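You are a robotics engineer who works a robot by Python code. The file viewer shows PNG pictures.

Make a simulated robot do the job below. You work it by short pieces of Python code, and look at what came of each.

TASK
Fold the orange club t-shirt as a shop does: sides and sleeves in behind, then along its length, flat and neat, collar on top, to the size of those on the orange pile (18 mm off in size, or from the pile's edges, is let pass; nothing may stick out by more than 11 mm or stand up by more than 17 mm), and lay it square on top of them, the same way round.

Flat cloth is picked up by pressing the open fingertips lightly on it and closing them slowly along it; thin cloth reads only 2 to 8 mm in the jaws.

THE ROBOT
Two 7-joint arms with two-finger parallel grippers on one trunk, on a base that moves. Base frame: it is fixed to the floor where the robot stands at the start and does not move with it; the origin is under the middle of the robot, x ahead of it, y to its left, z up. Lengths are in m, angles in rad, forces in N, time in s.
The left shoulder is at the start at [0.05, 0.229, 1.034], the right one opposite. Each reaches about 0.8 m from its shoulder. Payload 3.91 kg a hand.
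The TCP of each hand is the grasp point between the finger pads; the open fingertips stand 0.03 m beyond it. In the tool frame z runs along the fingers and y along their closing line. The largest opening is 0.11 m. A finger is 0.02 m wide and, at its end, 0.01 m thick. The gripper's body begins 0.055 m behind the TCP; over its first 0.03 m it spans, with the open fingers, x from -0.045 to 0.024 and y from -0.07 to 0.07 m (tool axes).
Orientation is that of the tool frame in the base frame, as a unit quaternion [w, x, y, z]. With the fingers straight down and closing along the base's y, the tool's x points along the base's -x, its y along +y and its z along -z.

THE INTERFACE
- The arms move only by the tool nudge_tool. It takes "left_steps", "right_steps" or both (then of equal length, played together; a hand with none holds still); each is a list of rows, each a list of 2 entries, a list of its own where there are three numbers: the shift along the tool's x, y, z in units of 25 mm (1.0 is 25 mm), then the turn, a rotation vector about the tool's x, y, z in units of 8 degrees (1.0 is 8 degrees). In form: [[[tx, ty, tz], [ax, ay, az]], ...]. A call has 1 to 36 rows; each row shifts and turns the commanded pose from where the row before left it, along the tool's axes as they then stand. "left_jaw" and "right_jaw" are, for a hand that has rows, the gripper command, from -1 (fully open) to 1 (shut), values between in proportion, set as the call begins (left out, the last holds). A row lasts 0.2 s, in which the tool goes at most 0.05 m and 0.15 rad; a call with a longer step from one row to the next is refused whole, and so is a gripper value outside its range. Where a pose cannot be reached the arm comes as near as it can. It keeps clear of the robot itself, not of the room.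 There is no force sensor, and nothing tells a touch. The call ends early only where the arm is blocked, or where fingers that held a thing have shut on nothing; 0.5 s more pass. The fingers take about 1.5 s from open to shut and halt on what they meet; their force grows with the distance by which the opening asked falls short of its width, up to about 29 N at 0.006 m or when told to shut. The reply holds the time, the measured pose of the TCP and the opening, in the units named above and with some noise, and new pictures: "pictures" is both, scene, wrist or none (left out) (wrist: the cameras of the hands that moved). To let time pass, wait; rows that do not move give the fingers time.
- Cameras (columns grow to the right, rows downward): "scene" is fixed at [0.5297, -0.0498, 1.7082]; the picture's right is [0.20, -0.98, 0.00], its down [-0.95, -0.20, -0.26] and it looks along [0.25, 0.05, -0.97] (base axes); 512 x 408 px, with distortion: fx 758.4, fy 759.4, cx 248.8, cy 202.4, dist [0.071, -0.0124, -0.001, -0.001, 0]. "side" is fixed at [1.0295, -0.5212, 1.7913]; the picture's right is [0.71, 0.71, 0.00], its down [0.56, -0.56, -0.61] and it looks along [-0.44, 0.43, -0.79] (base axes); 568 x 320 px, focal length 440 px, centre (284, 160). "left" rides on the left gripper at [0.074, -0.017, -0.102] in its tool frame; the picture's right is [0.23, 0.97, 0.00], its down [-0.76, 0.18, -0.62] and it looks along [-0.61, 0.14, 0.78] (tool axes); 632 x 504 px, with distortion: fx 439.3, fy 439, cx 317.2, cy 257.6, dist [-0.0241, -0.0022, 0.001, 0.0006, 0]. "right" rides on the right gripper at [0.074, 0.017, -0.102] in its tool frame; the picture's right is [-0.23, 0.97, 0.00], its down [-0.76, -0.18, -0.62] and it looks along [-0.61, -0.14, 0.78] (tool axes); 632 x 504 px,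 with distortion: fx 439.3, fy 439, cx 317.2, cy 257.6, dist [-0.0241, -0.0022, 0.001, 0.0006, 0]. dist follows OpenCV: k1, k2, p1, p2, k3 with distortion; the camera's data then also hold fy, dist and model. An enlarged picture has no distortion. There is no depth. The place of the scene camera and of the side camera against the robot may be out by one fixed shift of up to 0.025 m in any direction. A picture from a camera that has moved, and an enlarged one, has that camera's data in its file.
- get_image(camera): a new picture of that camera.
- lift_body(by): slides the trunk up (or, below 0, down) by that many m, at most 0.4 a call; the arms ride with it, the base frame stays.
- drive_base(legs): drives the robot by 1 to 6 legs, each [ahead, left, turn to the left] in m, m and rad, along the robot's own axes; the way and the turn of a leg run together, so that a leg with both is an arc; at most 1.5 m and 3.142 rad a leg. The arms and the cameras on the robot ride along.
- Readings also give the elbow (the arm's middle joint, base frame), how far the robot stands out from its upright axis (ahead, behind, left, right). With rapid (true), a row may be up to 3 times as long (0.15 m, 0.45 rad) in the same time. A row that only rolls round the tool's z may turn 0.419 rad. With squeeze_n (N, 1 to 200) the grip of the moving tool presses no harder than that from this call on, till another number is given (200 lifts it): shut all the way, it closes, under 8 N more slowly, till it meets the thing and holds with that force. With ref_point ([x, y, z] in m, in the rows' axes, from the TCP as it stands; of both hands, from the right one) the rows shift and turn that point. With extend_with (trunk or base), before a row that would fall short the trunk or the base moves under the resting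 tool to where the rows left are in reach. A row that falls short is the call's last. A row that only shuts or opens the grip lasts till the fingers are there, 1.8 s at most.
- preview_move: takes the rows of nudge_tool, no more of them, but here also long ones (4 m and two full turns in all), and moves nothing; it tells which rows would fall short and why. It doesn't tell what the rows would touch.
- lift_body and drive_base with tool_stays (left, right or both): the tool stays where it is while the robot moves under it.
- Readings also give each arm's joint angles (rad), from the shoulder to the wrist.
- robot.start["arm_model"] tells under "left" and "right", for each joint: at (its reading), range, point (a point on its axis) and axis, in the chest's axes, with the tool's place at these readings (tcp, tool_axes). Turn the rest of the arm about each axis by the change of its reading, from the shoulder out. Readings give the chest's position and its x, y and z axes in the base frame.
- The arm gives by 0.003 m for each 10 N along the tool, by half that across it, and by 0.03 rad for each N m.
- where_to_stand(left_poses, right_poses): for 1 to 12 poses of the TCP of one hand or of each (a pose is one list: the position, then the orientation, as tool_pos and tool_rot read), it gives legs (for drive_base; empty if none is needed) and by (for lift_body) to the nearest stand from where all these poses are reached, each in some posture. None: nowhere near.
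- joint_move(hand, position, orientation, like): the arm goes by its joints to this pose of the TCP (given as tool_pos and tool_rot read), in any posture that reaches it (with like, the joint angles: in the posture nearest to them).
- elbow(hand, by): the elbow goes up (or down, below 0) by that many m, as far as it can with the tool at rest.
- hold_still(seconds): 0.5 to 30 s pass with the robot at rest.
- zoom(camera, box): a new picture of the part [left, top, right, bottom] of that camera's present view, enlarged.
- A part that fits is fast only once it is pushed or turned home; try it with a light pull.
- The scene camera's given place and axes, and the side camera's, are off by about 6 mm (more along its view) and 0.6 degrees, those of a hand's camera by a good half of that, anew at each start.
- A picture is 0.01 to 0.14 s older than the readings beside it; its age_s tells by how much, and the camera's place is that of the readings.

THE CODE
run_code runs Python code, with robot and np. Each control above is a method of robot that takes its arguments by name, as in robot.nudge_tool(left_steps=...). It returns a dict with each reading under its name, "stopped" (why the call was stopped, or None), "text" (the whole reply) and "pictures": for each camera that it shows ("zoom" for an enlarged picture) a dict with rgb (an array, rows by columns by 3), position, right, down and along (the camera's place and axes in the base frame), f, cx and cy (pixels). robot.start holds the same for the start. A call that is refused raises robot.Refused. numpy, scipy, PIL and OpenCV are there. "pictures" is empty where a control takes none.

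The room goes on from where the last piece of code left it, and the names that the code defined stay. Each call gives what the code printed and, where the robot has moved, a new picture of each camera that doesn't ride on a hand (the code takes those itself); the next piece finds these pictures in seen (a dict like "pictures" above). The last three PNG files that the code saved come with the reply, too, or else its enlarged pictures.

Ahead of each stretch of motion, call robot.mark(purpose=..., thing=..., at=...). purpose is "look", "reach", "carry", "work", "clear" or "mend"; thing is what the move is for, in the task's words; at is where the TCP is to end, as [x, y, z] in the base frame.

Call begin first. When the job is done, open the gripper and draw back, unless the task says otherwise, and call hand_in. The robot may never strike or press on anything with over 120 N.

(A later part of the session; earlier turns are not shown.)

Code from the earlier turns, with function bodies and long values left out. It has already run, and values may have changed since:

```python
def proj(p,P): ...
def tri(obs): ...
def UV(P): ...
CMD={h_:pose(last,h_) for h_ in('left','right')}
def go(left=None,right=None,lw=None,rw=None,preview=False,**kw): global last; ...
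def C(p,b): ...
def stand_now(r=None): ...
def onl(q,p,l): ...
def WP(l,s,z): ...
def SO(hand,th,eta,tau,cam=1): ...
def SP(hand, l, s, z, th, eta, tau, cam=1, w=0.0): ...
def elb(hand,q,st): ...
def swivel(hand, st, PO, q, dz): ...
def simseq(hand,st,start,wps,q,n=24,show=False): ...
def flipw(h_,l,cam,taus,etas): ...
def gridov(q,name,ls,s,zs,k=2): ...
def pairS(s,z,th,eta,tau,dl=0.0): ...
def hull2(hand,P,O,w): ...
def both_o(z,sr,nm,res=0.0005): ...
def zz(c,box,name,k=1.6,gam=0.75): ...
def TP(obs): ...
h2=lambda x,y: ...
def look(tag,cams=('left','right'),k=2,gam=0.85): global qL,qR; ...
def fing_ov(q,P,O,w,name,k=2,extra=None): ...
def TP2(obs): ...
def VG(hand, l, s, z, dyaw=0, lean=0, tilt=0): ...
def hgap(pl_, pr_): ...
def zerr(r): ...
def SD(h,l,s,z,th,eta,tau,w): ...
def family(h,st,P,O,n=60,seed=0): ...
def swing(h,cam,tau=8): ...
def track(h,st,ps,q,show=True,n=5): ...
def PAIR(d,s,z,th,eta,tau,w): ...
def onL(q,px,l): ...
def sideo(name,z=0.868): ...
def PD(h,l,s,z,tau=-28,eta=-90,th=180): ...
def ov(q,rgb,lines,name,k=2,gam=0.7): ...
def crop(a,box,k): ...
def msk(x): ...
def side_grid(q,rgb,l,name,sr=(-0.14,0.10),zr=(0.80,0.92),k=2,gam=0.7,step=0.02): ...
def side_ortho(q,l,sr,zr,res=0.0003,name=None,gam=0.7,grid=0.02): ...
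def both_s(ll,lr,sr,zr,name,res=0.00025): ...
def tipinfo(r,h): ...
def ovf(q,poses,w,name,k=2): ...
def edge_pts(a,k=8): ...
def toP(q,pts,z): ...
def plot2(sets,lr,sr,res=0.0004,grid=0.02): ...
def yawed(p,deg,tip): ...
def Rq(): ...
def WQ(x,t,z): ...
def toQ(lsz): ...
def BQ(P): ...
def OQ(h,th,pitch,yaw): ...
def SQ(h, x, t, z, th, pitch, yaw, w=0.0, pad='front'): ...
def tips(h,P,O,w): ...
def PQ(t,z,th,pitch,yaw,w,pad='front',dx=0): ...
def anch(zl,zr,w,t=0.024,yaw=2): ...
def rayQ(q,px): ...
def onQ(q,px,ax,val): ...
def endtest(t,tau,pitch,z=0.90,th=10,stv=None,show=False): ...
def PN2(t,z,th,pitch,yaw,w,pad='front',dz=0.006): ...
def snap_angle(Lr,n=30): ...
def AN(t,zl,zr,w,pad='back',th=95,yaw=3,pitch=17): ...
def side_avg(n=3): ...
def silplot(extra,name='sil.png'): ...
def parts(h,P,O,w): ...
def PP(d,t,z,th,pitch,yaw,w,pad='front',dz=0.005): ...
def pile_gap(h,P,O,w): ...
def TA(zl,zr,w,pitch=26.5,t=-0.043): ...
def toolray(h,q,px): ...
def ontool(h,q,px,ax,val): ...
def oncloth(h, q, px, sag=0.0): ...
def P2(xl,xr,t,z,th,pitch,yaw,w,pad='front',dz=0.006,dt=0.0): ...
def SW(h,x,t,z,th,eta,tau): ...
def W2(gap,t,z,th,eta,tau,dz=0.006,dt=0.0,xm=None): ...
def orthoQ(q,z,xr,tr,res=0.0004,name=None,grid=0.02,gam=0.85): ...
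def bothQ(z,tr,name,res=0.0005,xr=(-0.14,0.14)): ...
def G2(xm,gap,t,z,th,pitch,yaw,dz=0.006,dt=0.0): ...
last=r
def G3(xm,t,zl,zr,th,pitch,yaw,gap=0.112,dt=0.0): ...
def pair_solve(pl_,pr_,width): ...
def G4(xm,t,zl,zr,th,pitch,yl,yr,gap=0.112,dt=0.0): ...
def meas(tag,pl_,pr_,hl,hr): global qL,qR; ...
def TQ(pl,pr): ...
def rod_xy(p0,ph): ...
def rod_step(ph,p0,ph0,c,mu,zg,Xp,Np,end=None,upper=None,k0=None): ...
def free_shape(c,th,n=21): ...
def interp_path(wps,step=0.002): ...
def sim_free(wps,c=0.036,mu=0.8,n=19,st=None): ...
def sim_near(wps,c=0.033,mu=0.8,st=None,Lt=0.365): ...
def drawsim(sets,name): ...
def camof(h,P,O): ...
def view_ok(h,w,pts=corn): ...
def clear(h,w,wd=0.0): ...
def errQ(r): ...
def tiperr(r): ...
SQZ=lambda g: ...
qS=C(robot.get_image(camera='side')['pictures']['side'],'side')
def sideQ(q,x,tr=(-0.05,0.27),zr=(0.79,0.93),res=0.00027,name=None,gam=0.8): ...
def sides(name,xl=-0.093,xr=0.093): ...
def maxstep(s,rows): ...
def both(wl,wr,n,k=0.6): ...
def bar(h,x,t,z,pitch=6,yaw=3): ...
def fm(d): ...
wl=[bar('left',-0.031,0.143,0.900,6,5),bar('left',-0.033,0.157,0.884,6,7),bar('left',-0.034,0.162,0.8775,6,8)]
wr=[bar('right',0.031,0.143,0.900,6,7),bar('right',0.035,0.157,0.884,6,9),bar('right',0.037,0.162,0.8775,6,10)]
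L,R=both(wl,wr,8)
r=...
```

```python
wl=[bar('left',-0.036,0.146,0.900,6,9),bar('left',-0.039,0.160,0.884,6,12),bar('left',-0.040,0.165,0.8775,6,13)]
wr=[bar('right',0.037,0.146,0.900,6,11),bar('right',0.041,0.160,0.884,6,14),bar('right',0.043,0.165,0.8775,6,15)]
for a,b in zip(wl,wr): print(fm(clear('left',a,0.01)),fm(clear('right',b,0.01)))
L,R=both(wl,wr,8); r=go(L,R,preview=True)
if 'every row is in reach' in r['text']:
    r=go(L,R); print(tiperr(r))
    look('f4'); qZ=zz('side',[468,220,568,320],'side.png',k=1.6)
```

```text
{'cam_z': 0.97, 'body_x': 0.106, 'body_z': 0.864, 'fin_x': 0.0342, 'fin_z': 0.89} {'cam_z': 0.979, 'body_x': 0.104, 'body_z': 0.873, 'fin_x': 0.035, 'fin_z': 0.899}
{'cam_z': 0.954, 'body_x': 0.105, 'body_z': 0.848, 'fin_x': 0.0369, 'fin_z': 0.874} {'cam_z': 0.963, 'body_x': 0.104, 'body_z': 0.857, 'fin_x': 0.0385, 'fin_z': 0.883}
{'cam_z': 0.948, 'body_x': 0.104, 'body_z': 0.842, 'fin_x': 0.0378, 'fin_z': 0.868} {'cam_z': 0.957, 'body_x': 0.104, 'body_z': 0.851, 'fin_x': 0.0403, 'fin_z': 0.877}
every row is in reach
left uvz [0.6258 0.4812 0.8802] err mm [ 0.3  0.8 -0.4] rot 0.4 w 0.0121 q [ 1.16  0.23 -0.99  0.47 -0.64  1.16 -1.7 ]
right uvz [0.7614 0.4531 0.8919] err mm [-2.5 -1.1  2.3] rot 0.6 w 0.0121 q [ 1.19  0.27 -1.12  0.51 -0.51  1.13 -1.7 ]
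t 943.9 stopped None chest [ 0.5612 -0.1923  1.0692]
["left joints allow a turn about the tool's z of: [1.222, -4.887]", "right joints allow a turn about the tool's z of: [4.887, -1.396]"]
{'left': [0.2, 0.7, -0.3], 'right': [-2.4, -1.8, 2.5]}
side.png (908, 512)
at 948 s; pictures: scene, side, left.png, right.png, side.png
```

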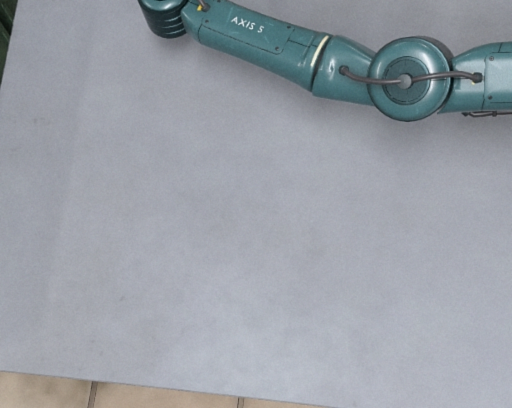

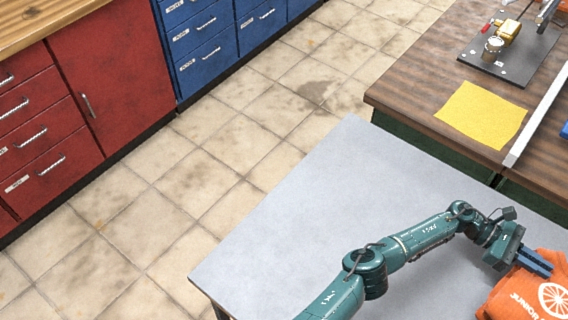

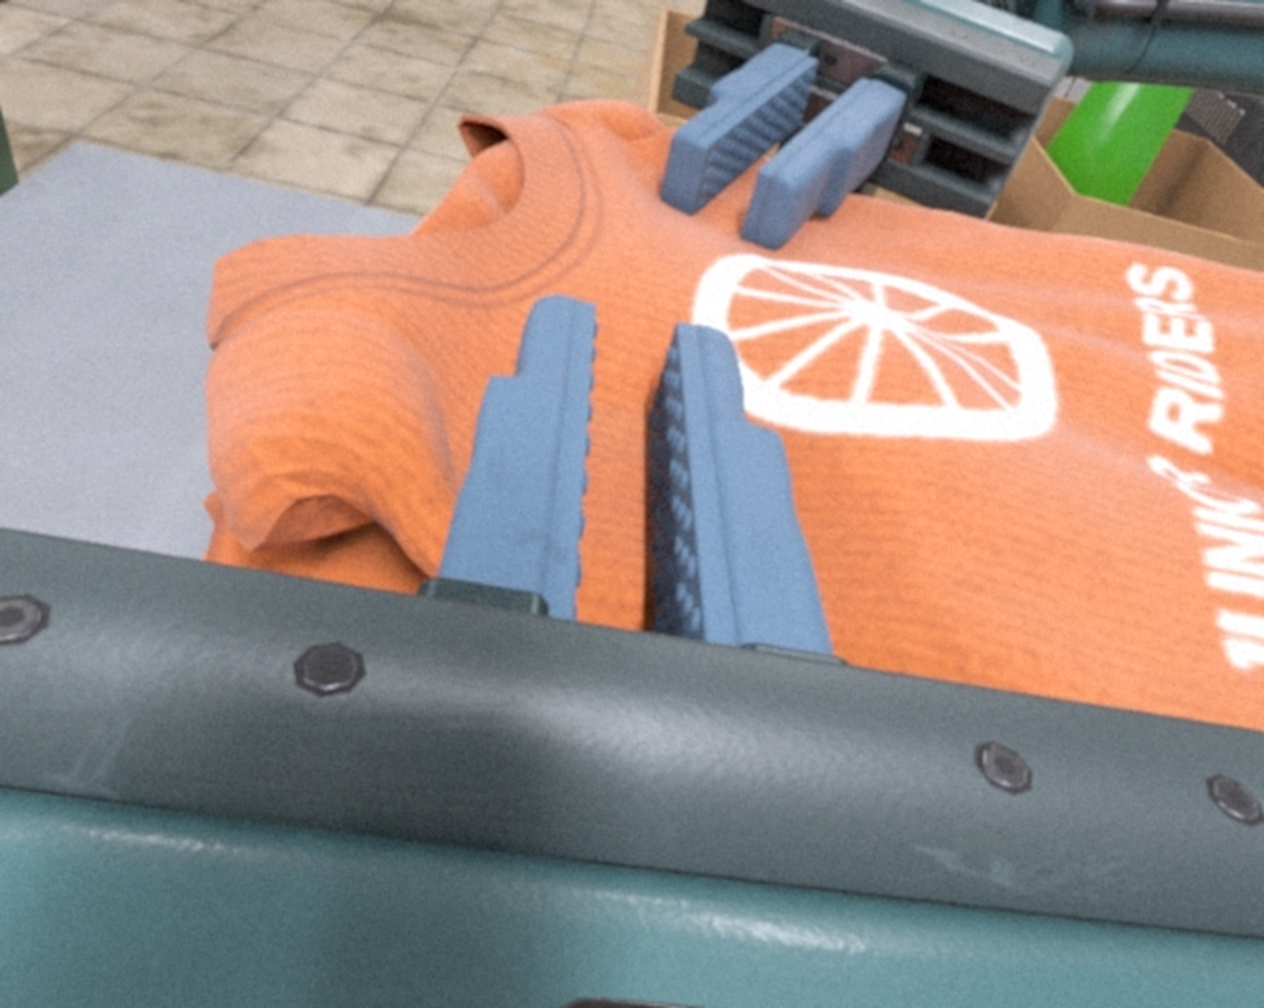

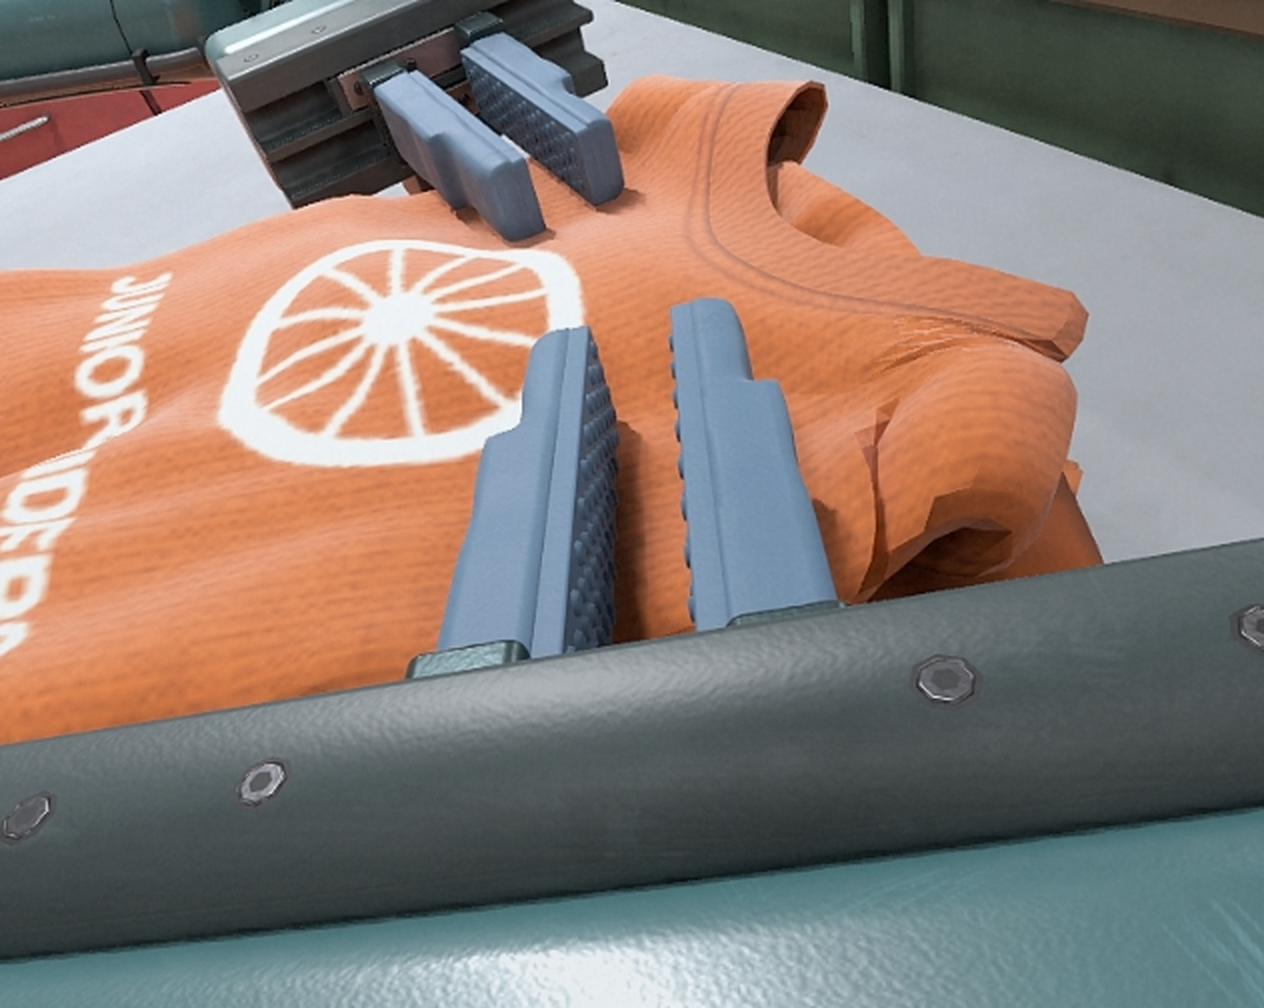

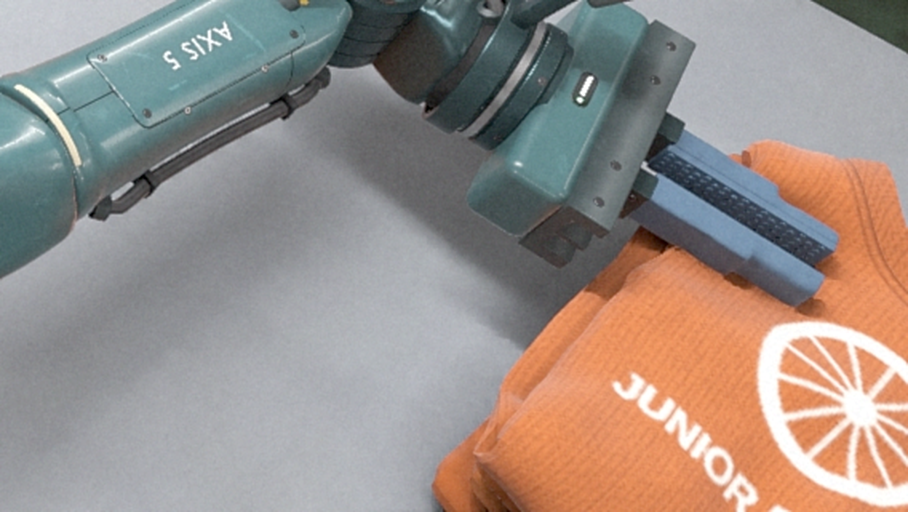

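```python
wl=[bar('left',-0.041,0.165,0.91,7,13),SQ('left',-0.135,0.105,0.96,270,21,6,0,'mid')]
wr=[bar('right',0.044,0.165,0.91,7,15),SQ('right',0.135,0.102,0.968,270,21,12,0,'mid')]
L,R=both(wl,wr,9); robot.mark(purpose='look',thing='orange club t-shirt: size and flatness',at=wr[-1][0].round(3).tolist())
r=go(L,R,lw=0.0,rw=0.0); look('f5'); bothQ(0.88,(-0.05,0.28),'o1.png',res=0.0004,xr=(-0.13,0.13))
```

```text
left uvz [0.5234 0.4431 0.9705] err mm [ 0.3  1.3 -0.3] rot 0.3 w 0.0 q [ 1.32  0.66 -1.17  1.   -0.73  1.23 -1.32]
right uvz [0.8408 0.3773 0.9787] err mm [-1.3 -0.6 -0.1] rot 0.2 w 0.0 q [ 1.4   0.73 -1.33  1.1  -0.62  1.09 -1.3 ]
t 951.4 stopped None chest [ 0.5613 -0.1914  1.0692]
["left joints allow a turn about the tool's z of: [1.745, -4.887]", "right joints allow a turn about the tool's z of: [4.887, -1.745]"]
at 951 s; pictures: scene, side, left.png, right.png, o1.png
```

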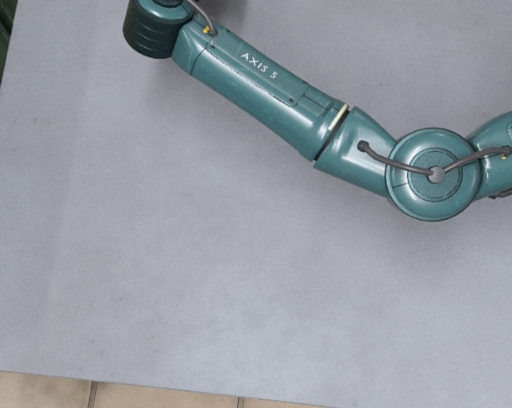

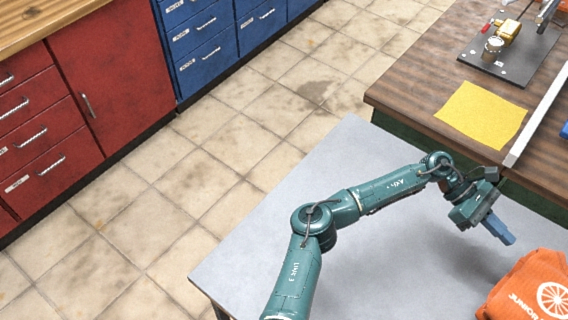

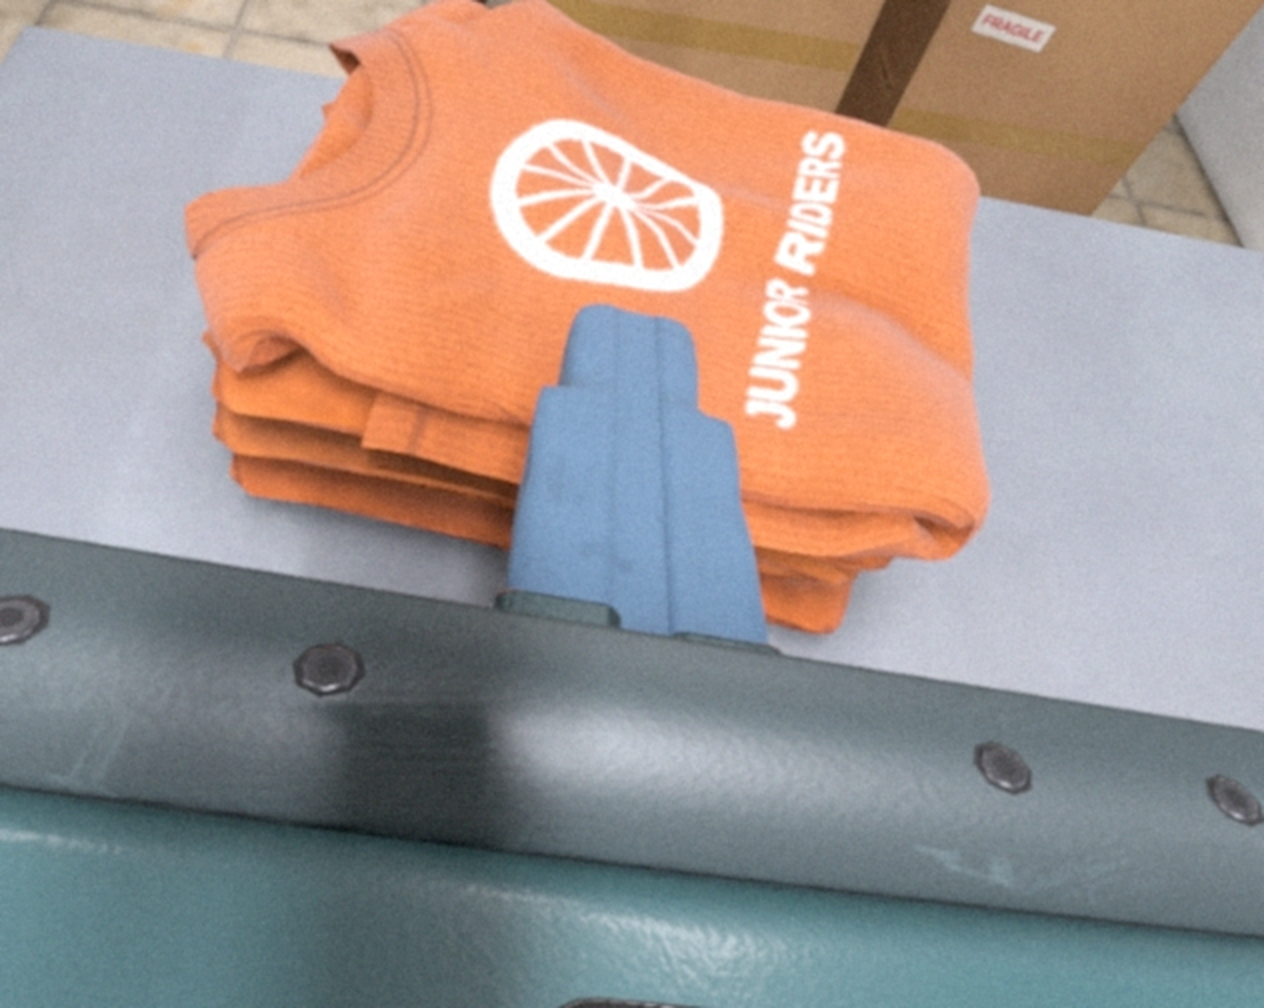

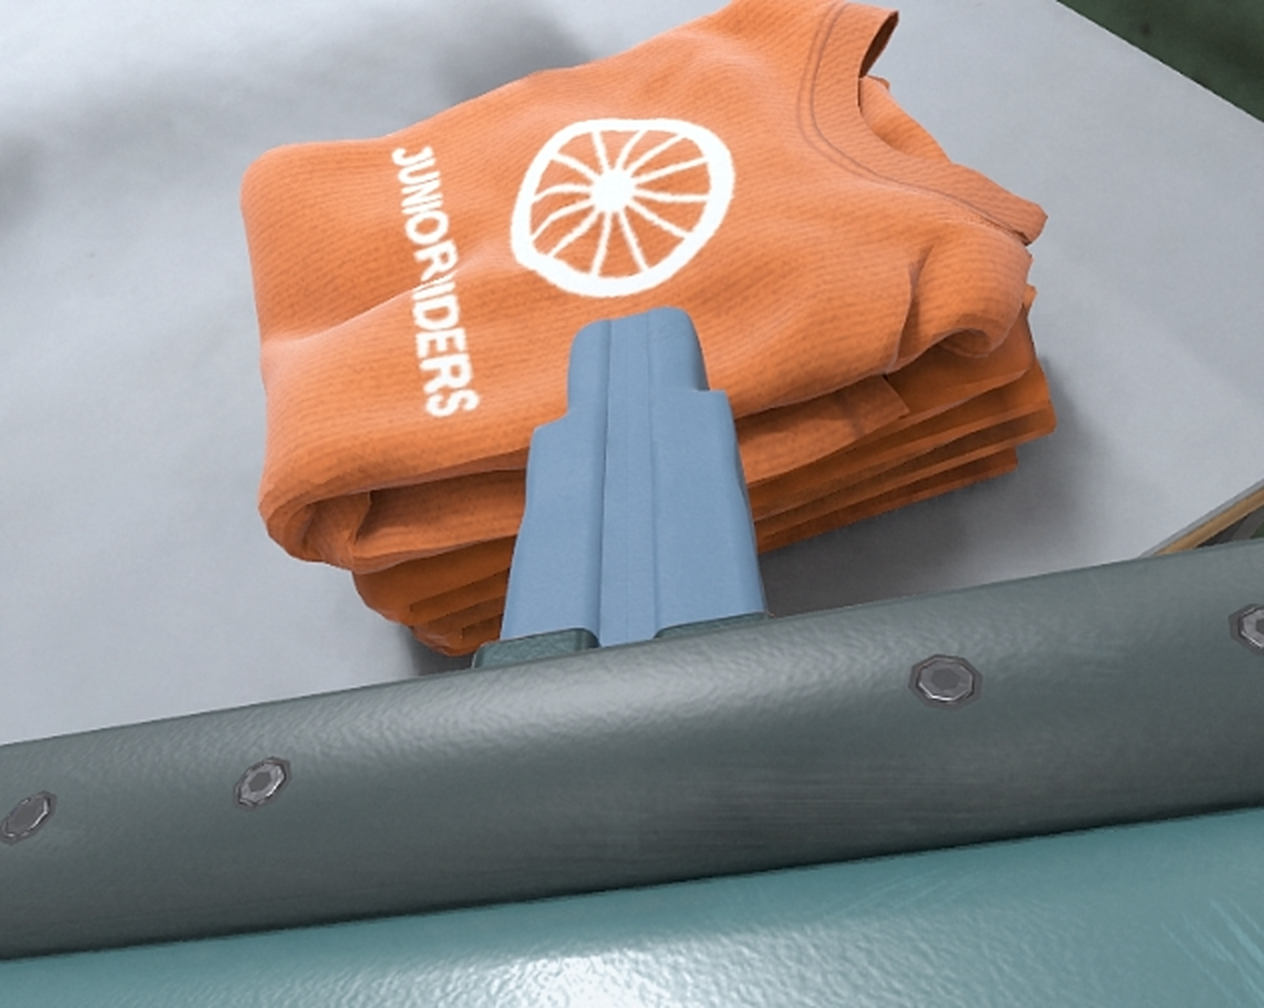

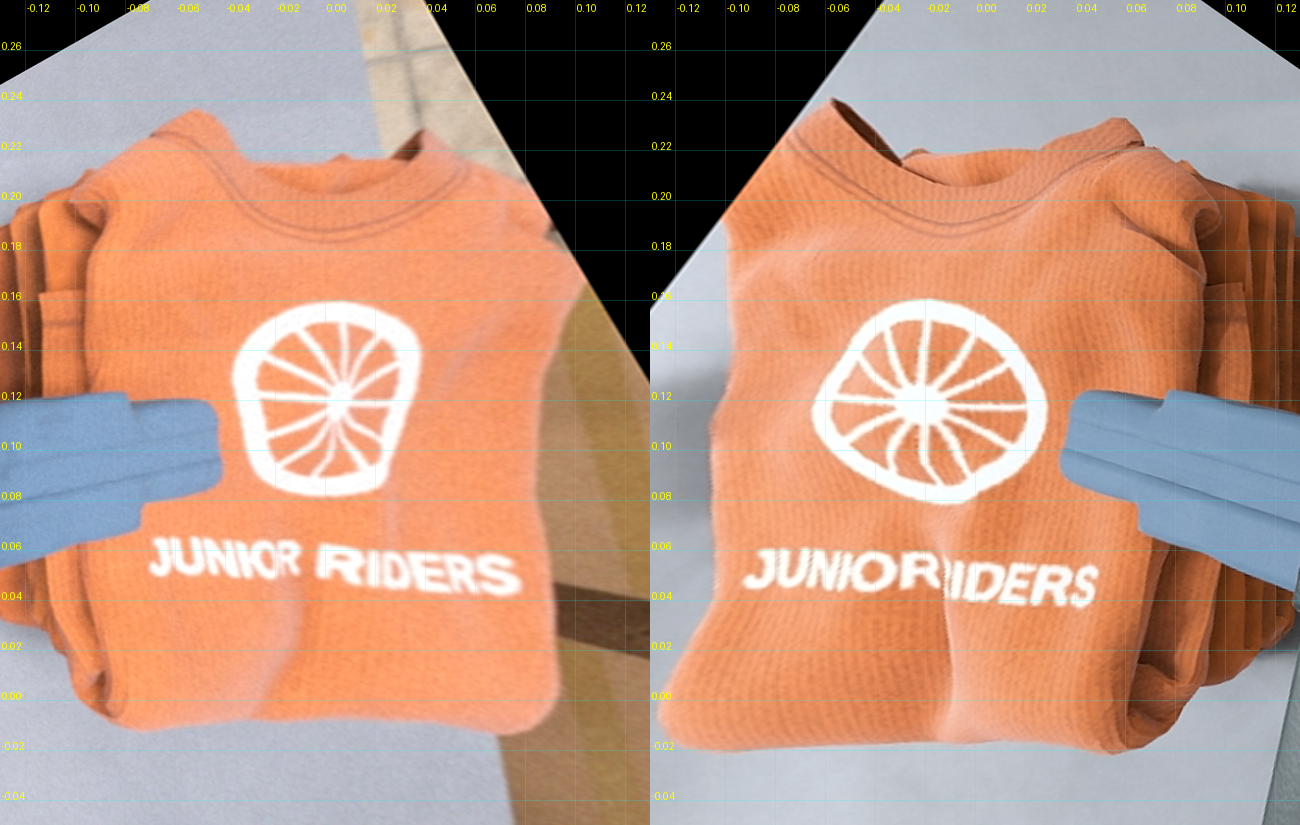

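```python
for nm,a,b in [('hub',(612,194),(613,190)),('myLtip',(186,208),(897,12)),('myRtip',(331,47),(1046,214)),('S',(825,140),(452,408)),('J',(775,418),(410,152)),('rim far',(492,190),(733,165)),('rim near',(720,225),(514,222)),('neck seam mid',(412,148),(822,150)),('R of RIDERS',(800,262),(432,290))]:
    print(nm,TQ(a,b))
qZ=zz('side',[468,220,568,320],'side.png',k=1.6)
def fold_tangent(qa,pts_a,qb,pts_b): pass
sides('s1.png',-0.092,0.088)
```

```text
hub (array([-0.0076,  0.1186,  0.891 ]), [0.0011, 0.0011])
myLtip (array([-0.0529,  0.2373,  0.8813]), [0.0019, 0.0019])
myRtip (array([0.0527, 0.2359, 0.8706]), [0.0028, 0.0028])
S (array([0.0563, 0.0503, 0.8904]), [0.0023, 0.0023])
J (array([-0.0741,  0.0558,  0.8877]), [0.0018, 0.0018])
rim far (array([-0.0094,  0.1581,  0.8807]), [0.0011, 0.0011])
rim near (array([-0.0087,  0.0838,  0.8927]), [0.0006, 0.0006])
neck seam mid (array([-7.000e-04,  1.868e-01,  8.804e-01]), [0.0008, 0.0008])
R of RIDERS (array([-0.0025,  0.0517,  0.8835]), [0.0028, 0.0028])
side.png (908, 512)
at 951 s; pictures: side.png, s1.png
```

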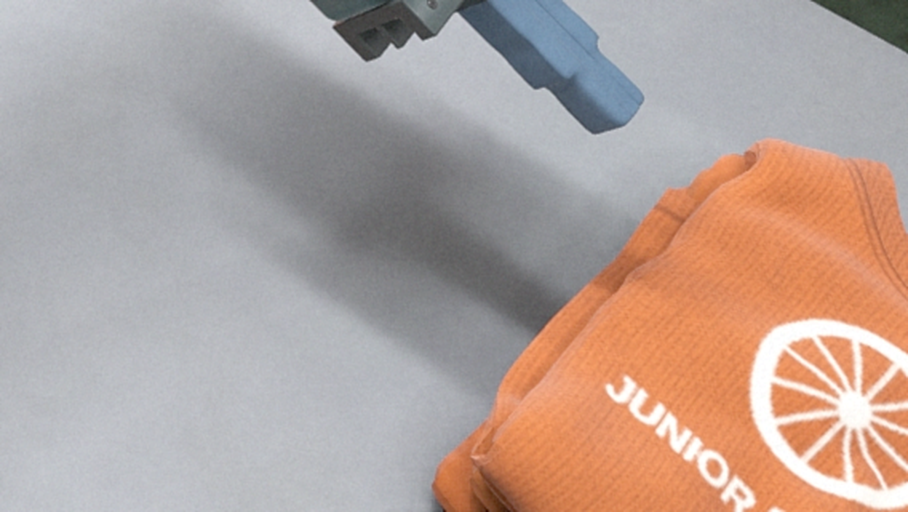

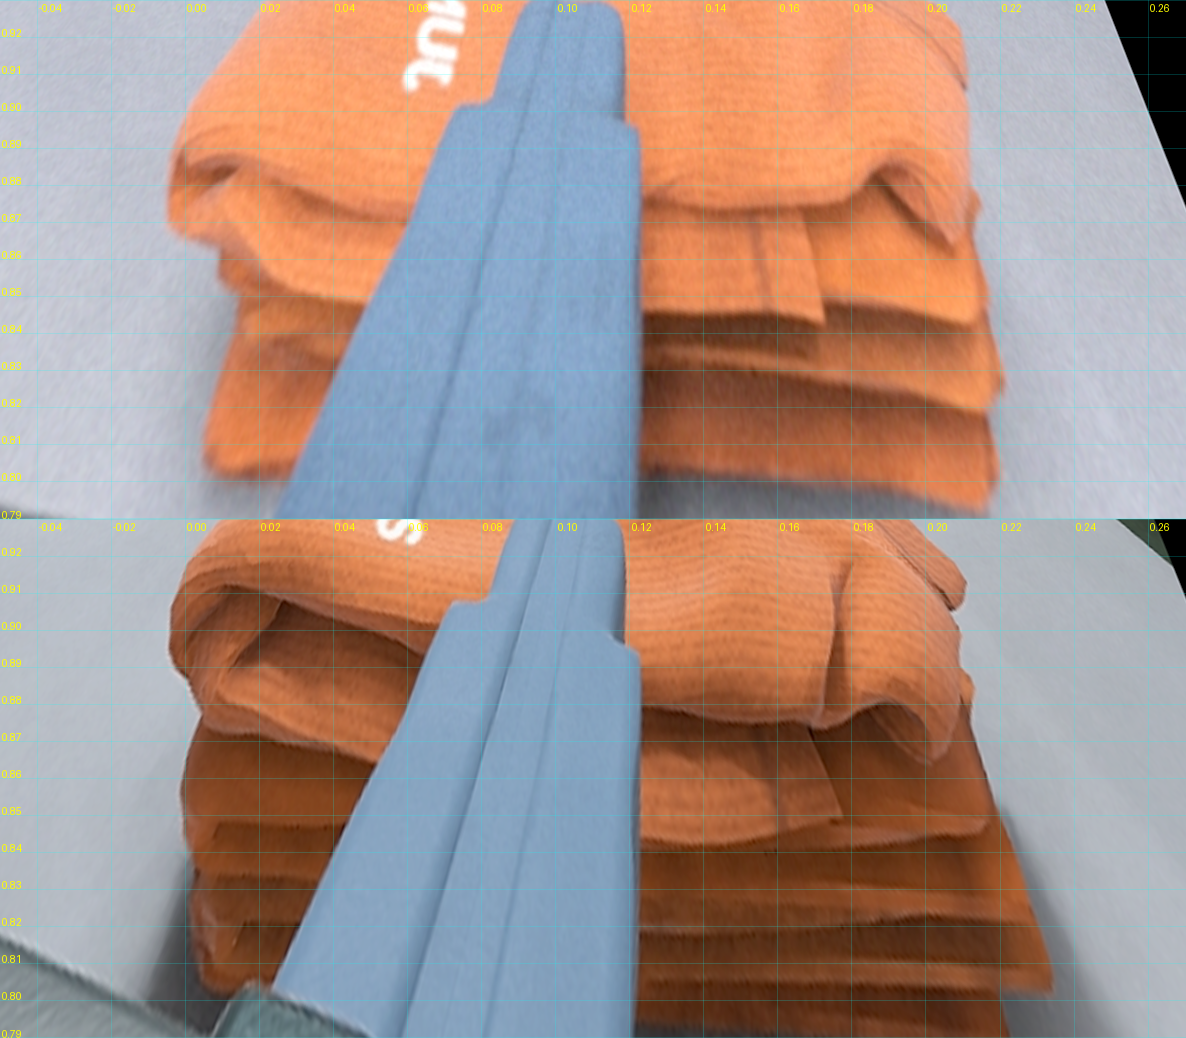

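```python
wl=[bar('left',-0.06,0.03,0.945,11,0),bar('left',-0.027,0.006,0.912,4,-1),bar('left',-0.029,0.010,0.877,3,-1)]
wr=[bar('right',0.06,0.03,0.945,11,0),bar('right',0.024,0.006,0.912,4,-1),bar('right',0.031,0.010,0.877,3,-1)]
for a,b in zip(wl,wr): print(fm(clear('left',a,0.01)),fm(clear('right',b,0.01)))
st=stand_now()
for h,p in(('left',wl),('right',wr)): track(h,st,[CMD[h]]+p,np.array(last[h+'_joint angles']))
L,R=both(wl,wr,14); r=go(L,R,preview=True)
```

```text
{'cam_z': 1.027, 'body_x': 0.139, 'body_z': 0.917, 'fin_x': 0.0581, 'fin_z': 0.935} {'cam_z': 1.036, 'body_x': 0.139, 'body_z': 0.926, 'fin_x': 0.0581, 'fin_z': 0.944}
{'cam_z': 0.978, 'body_x': 0.109, 'body_z': 0.873, 'fin_x': 0.0262, 'fin_z': 0.902} {'cam_z': 0.987, 'body_x': 0.106, 'body_z': 0.882, 'fin_x': 0.0232, 'fin_z': 0.911}
{'cam_z': 0.94, 'body_x': 0.111, 'body_z': 0.837, 'fin_x': 0.0284, 'fin_z': 0.867} {'cam_z': 0.949, 'body_x': 0.113, 'body_z': 0.846, 'fin_x': 0.0304, 'fin_z': 0.876}
     0.0 [ 1.12  0.72 -1.11  1.37 -0.63  1.02 -1.36] elb [0.21 0.16 0.97]
     0.0 [ 0.96  0.66 -1.07  1.41 -0.57  0.95 -1.5 ] elb [0.22 0.15 0.93]
     0.0 [ 0.9   0.62 -1.06  1.32 -0.56  0.99 -1.6 ] elb [0.23 0.14 0.91]
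     0.0 [ 1.24  0.72 -1.26  1.31 -0.5   1.05 -1.43] elb [1.03 0.   0.99]
     0.0 [ 1.08  0.67 -1.21  1.37 -0.44  0.97 -1.57] elb [ 1.02 -0.    0.96]
     0.0 [ 1.01  0.64 -1.2   1.28 -0.42  1.03 -1.67] elb [ 1.01 -0.    0.94]
every row is in reach
at 951 s; pictures: scene, side
```

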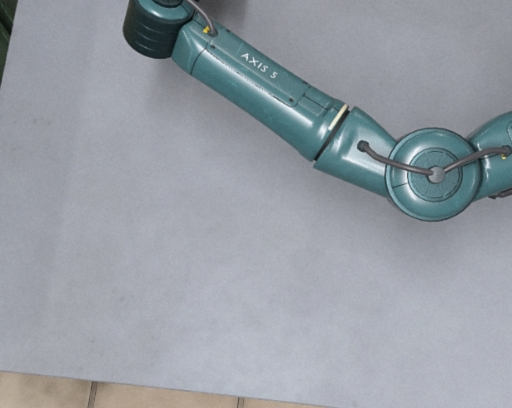

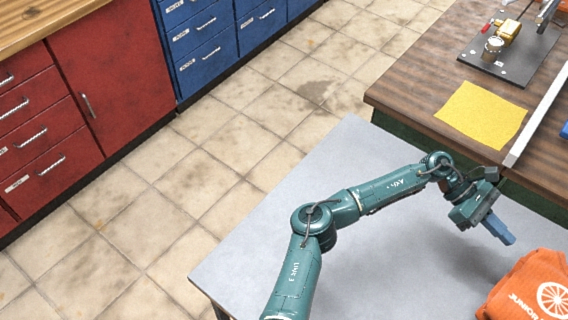

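```python
qSc=C(robot.get_image(camera='scene')['pictures']['scene'],'scene')
X,e=tri([(qSc,(437,175)),(qS,(305,213))]); E_=np.array(last['left_elbow']); print(X,e,E_,X-E_,np.linalg.norm(X-E_))
q3=zz('side',[270,180,370,280],'side.png',k=1.6)
print(proj(qS,np.array([E_,2*E_-X])))
```

```text
[ 0.75792928 -0.18464279  1.05663732] [0.0041, 0.0041] [ 0.7711 -0.181   1.014 ] [-0.01317072 -0.00364279  0.04263732] 0.04477364176807999
side.png (908, 512)
[[312.29589476 226.67087877]
 [317.13201437 239.63521114]]
at 951 s; pictures: side.png
```

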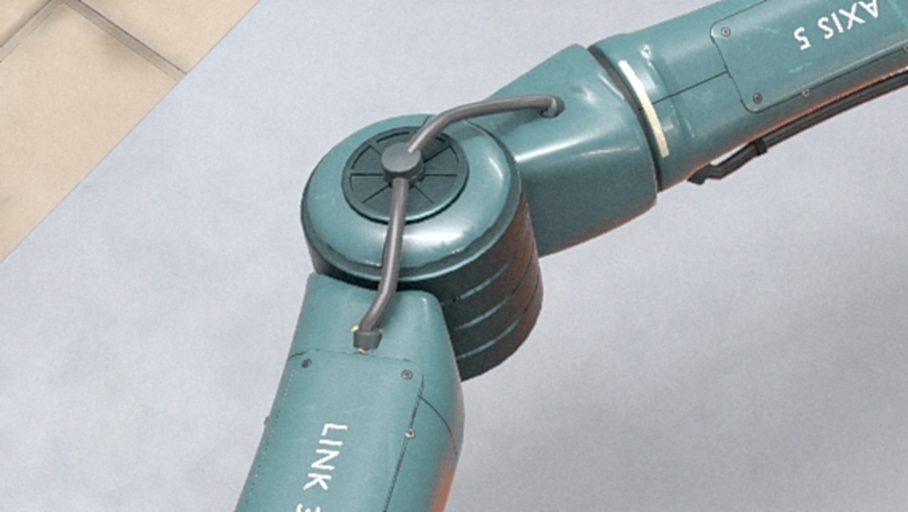

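```python
wl[-1]=bar('left',-0.029,0.010,0.879,3,-1); wr[-1]=bar('right',0.031,0.010,0.879,3,-1)
L,R=both(wl,wr,15)
robot.mark(purpose='work',thing='orange club t-shirt: press the fold flat',at=wr[-1][0].round(3).tolist())
r=go(L,R,lw=0.012,rw=0.012); print(tiperr(r)); print([ (k,UV(np.array(v)).round(3)) for k,v in r.items() if 'elbow' in k])
look('f6'); qZ=zz('side',[468,220,568,320],'side.png',k=1.6)
```

```text
left uvz [0.6091 0.3343 0.8833] err mm [0.1 1.1 2.7] rot 0.4 w 0.012 q [ 0.92  0.62 -1.06  1.32 -0.55  0.99 -1.6 ]
right uvz [0.7257 0.3109 0.8902] err mm [-1.3 -0.8  0.6] rot 0.1 w 0.012 q [ 1.02  0.64 -1.2   1.29 -0.42  1.02 -1.66]
t 954.9 stopped None chest [ 0.5611 -0.1919  1.0692]
["left joints allow a turn about the tool's z of: [1.571, -5.411]", "right joints allow a turn about the tool's z of: [5.411, -1.571]"]
{'left': [-0.1, 1.1, 2.8], 'right': [-1.1, -1.1, 0.6]}
[('left_elbow', array([0.226, 0.146, 0.917])), ('right_elbow', array([ 1.008, -0.002,  0.939]))]
side.png (908, 512)
at 957 s; pictures: scene, side, left.png, right.png, side.png
```

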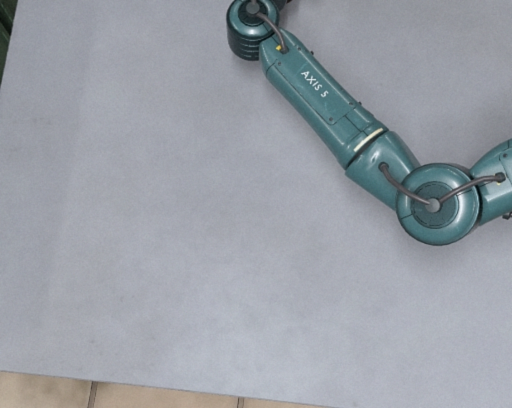

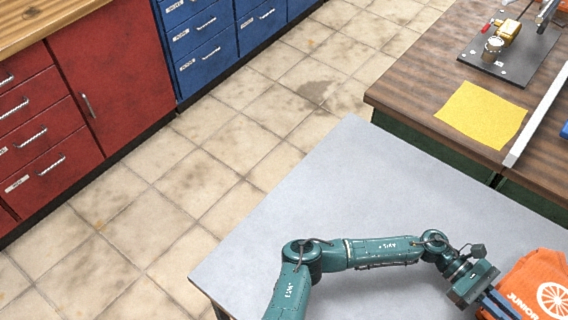

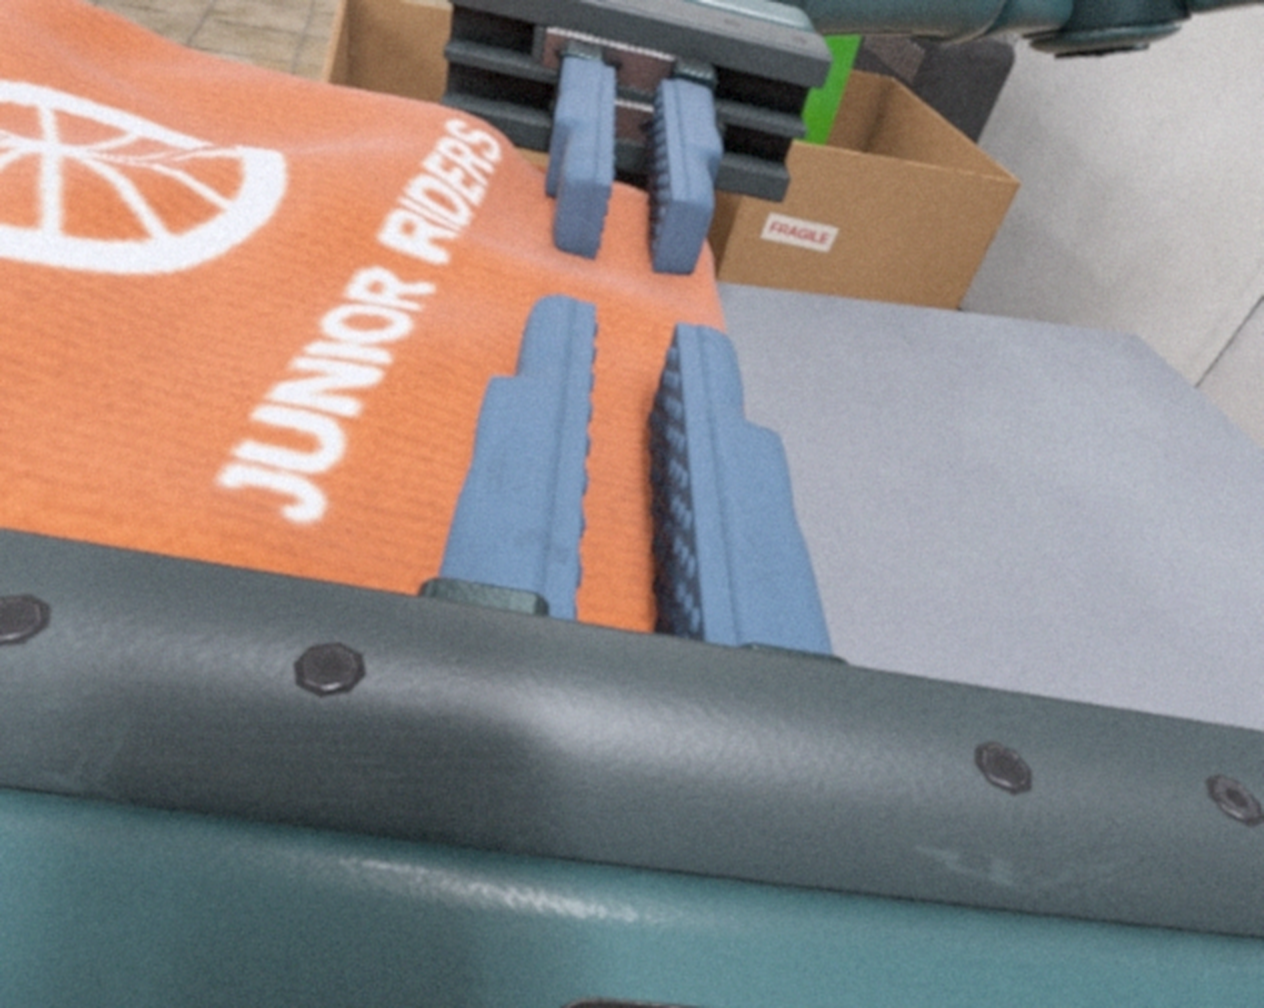

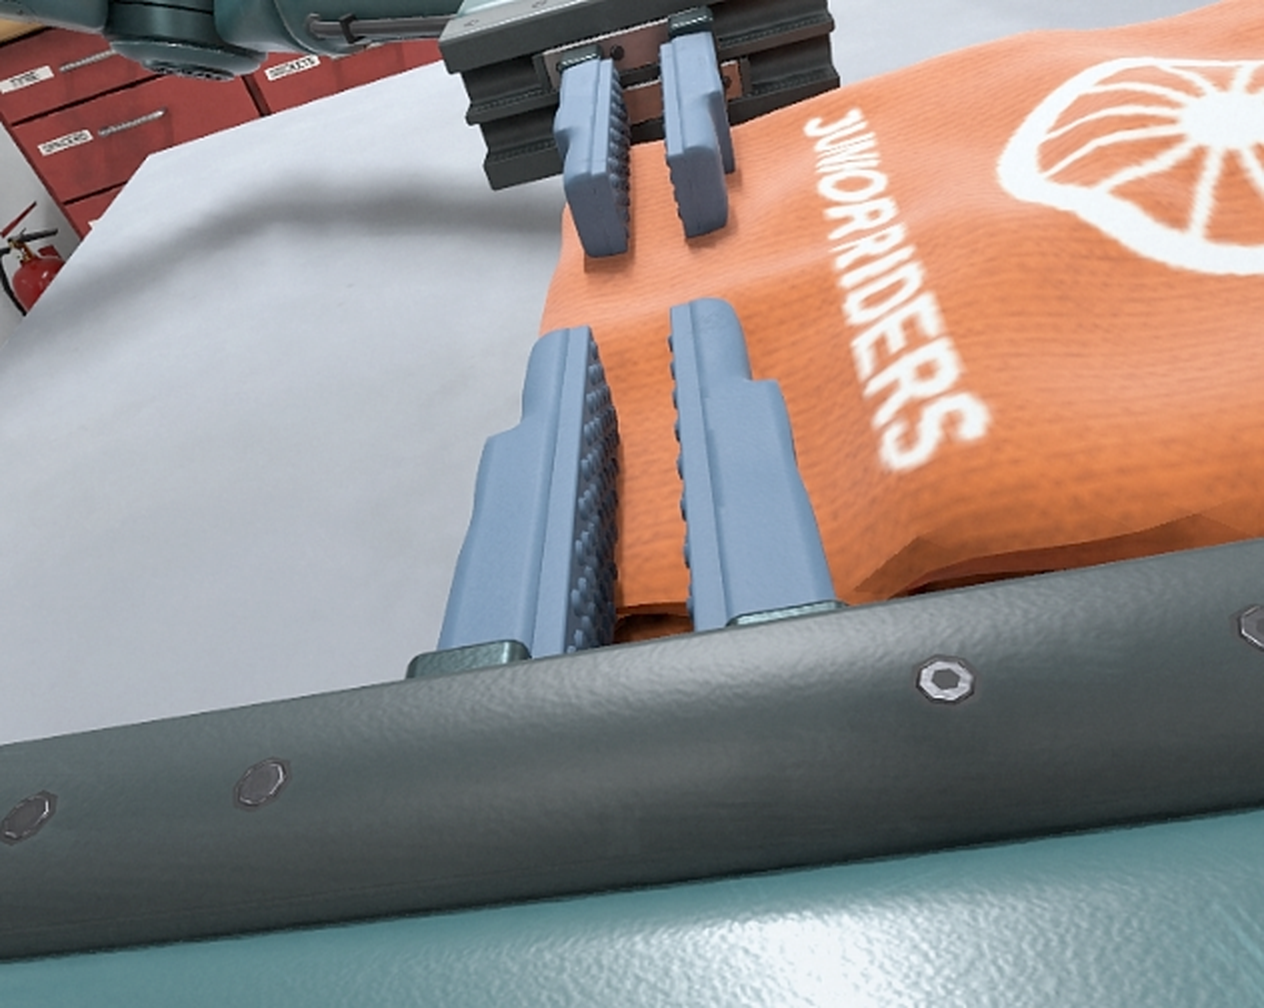

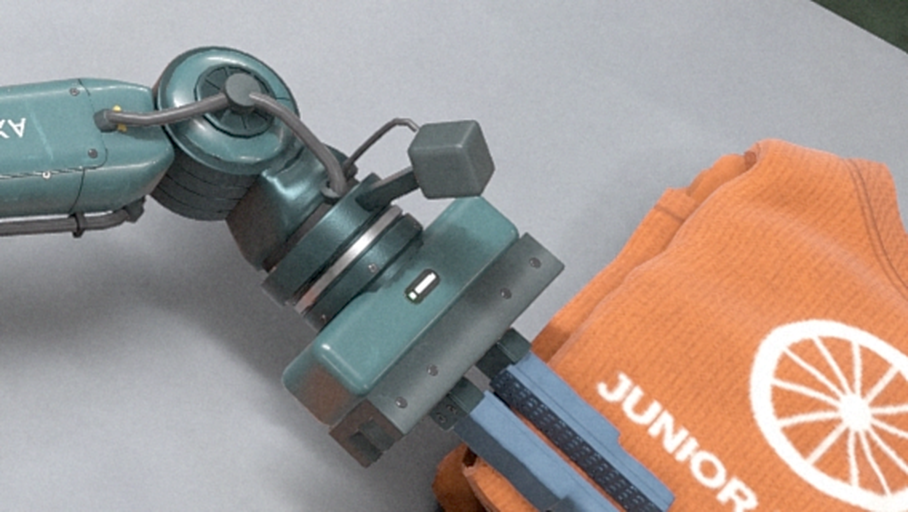

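```python
a=bar('left',-0.029,0.010,0.8795,3,-1); b=bar('right',0.032,0.010,0.8768,3,-1)
r=go([a]*4,[b]*4); print(tiperr(r))
wl=[bar('left',-0.029,0.011,0.905,4,-1),bar('left',-0.045,0.05,0.925,7,0)]
wr=[bar('right',0.032,0.011,0.905,4,-1),bar('right',0.04,0.05,0.925,7,0)]
L,R=both(wl,wr,7); r=go(L,R)
look('f7'); qZ=zz('side',[468,220,568,320],'side.png',k=1.6)
```

```text
left uvz [0.609  0.3343 0.8833] err mm [0.  1.1 2.2] rot 0.5 w 0.012 q [ 0.92  0.62 -1.06  1.32 -0.55  0.99 -1.6 ]
right uvz [0.7266 0.3108 0.8889] err mm [-1.4 -0.7  1.5] rot 0.2 w 0.012 q [ 1.02  0.64 -1.2   1.28 -0.42  1.02 -1.67]
t 957.9 stopped None chest [ 0.5611 -0.1919  1.0691]
["left joints allow a turn about the tool's z of: [1.571, -5.411]", "right joints allow a turn about the tool's z of: [5.411, -1.571]"]
{'left': [-0.2, 1.1, 2.3], 'right': [-1.2, -0.9, 1.5]}
left uvz [0.6009 0.3771 0.929 ] err mm [0.4 2.2 0.3] rot 0.1 w 0.012 q [ 1.08  0.6  -1.08  1.2  -0.6   1.06 -1.47]
right uvz [0.7418 0.3486 0.9373] err mm [-0.9 -0.5 -0.4] rot 0.3 w 0.012 q [ 1.17  0.6  -1.22  1.17 -0.47  1.08 -1.53]
t 960.1 stopped None chest [ 0.5613 -0.1914  1.0691]
["left joints allow a turn about the tool's z of: [1.745, -5.236]", "right joints allow a turn about the tool's z of: [5.061, -1.571]"]
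side.png (908, 512)
at 960 s; pictures: scene, side, left.png, right.png, side.png
```

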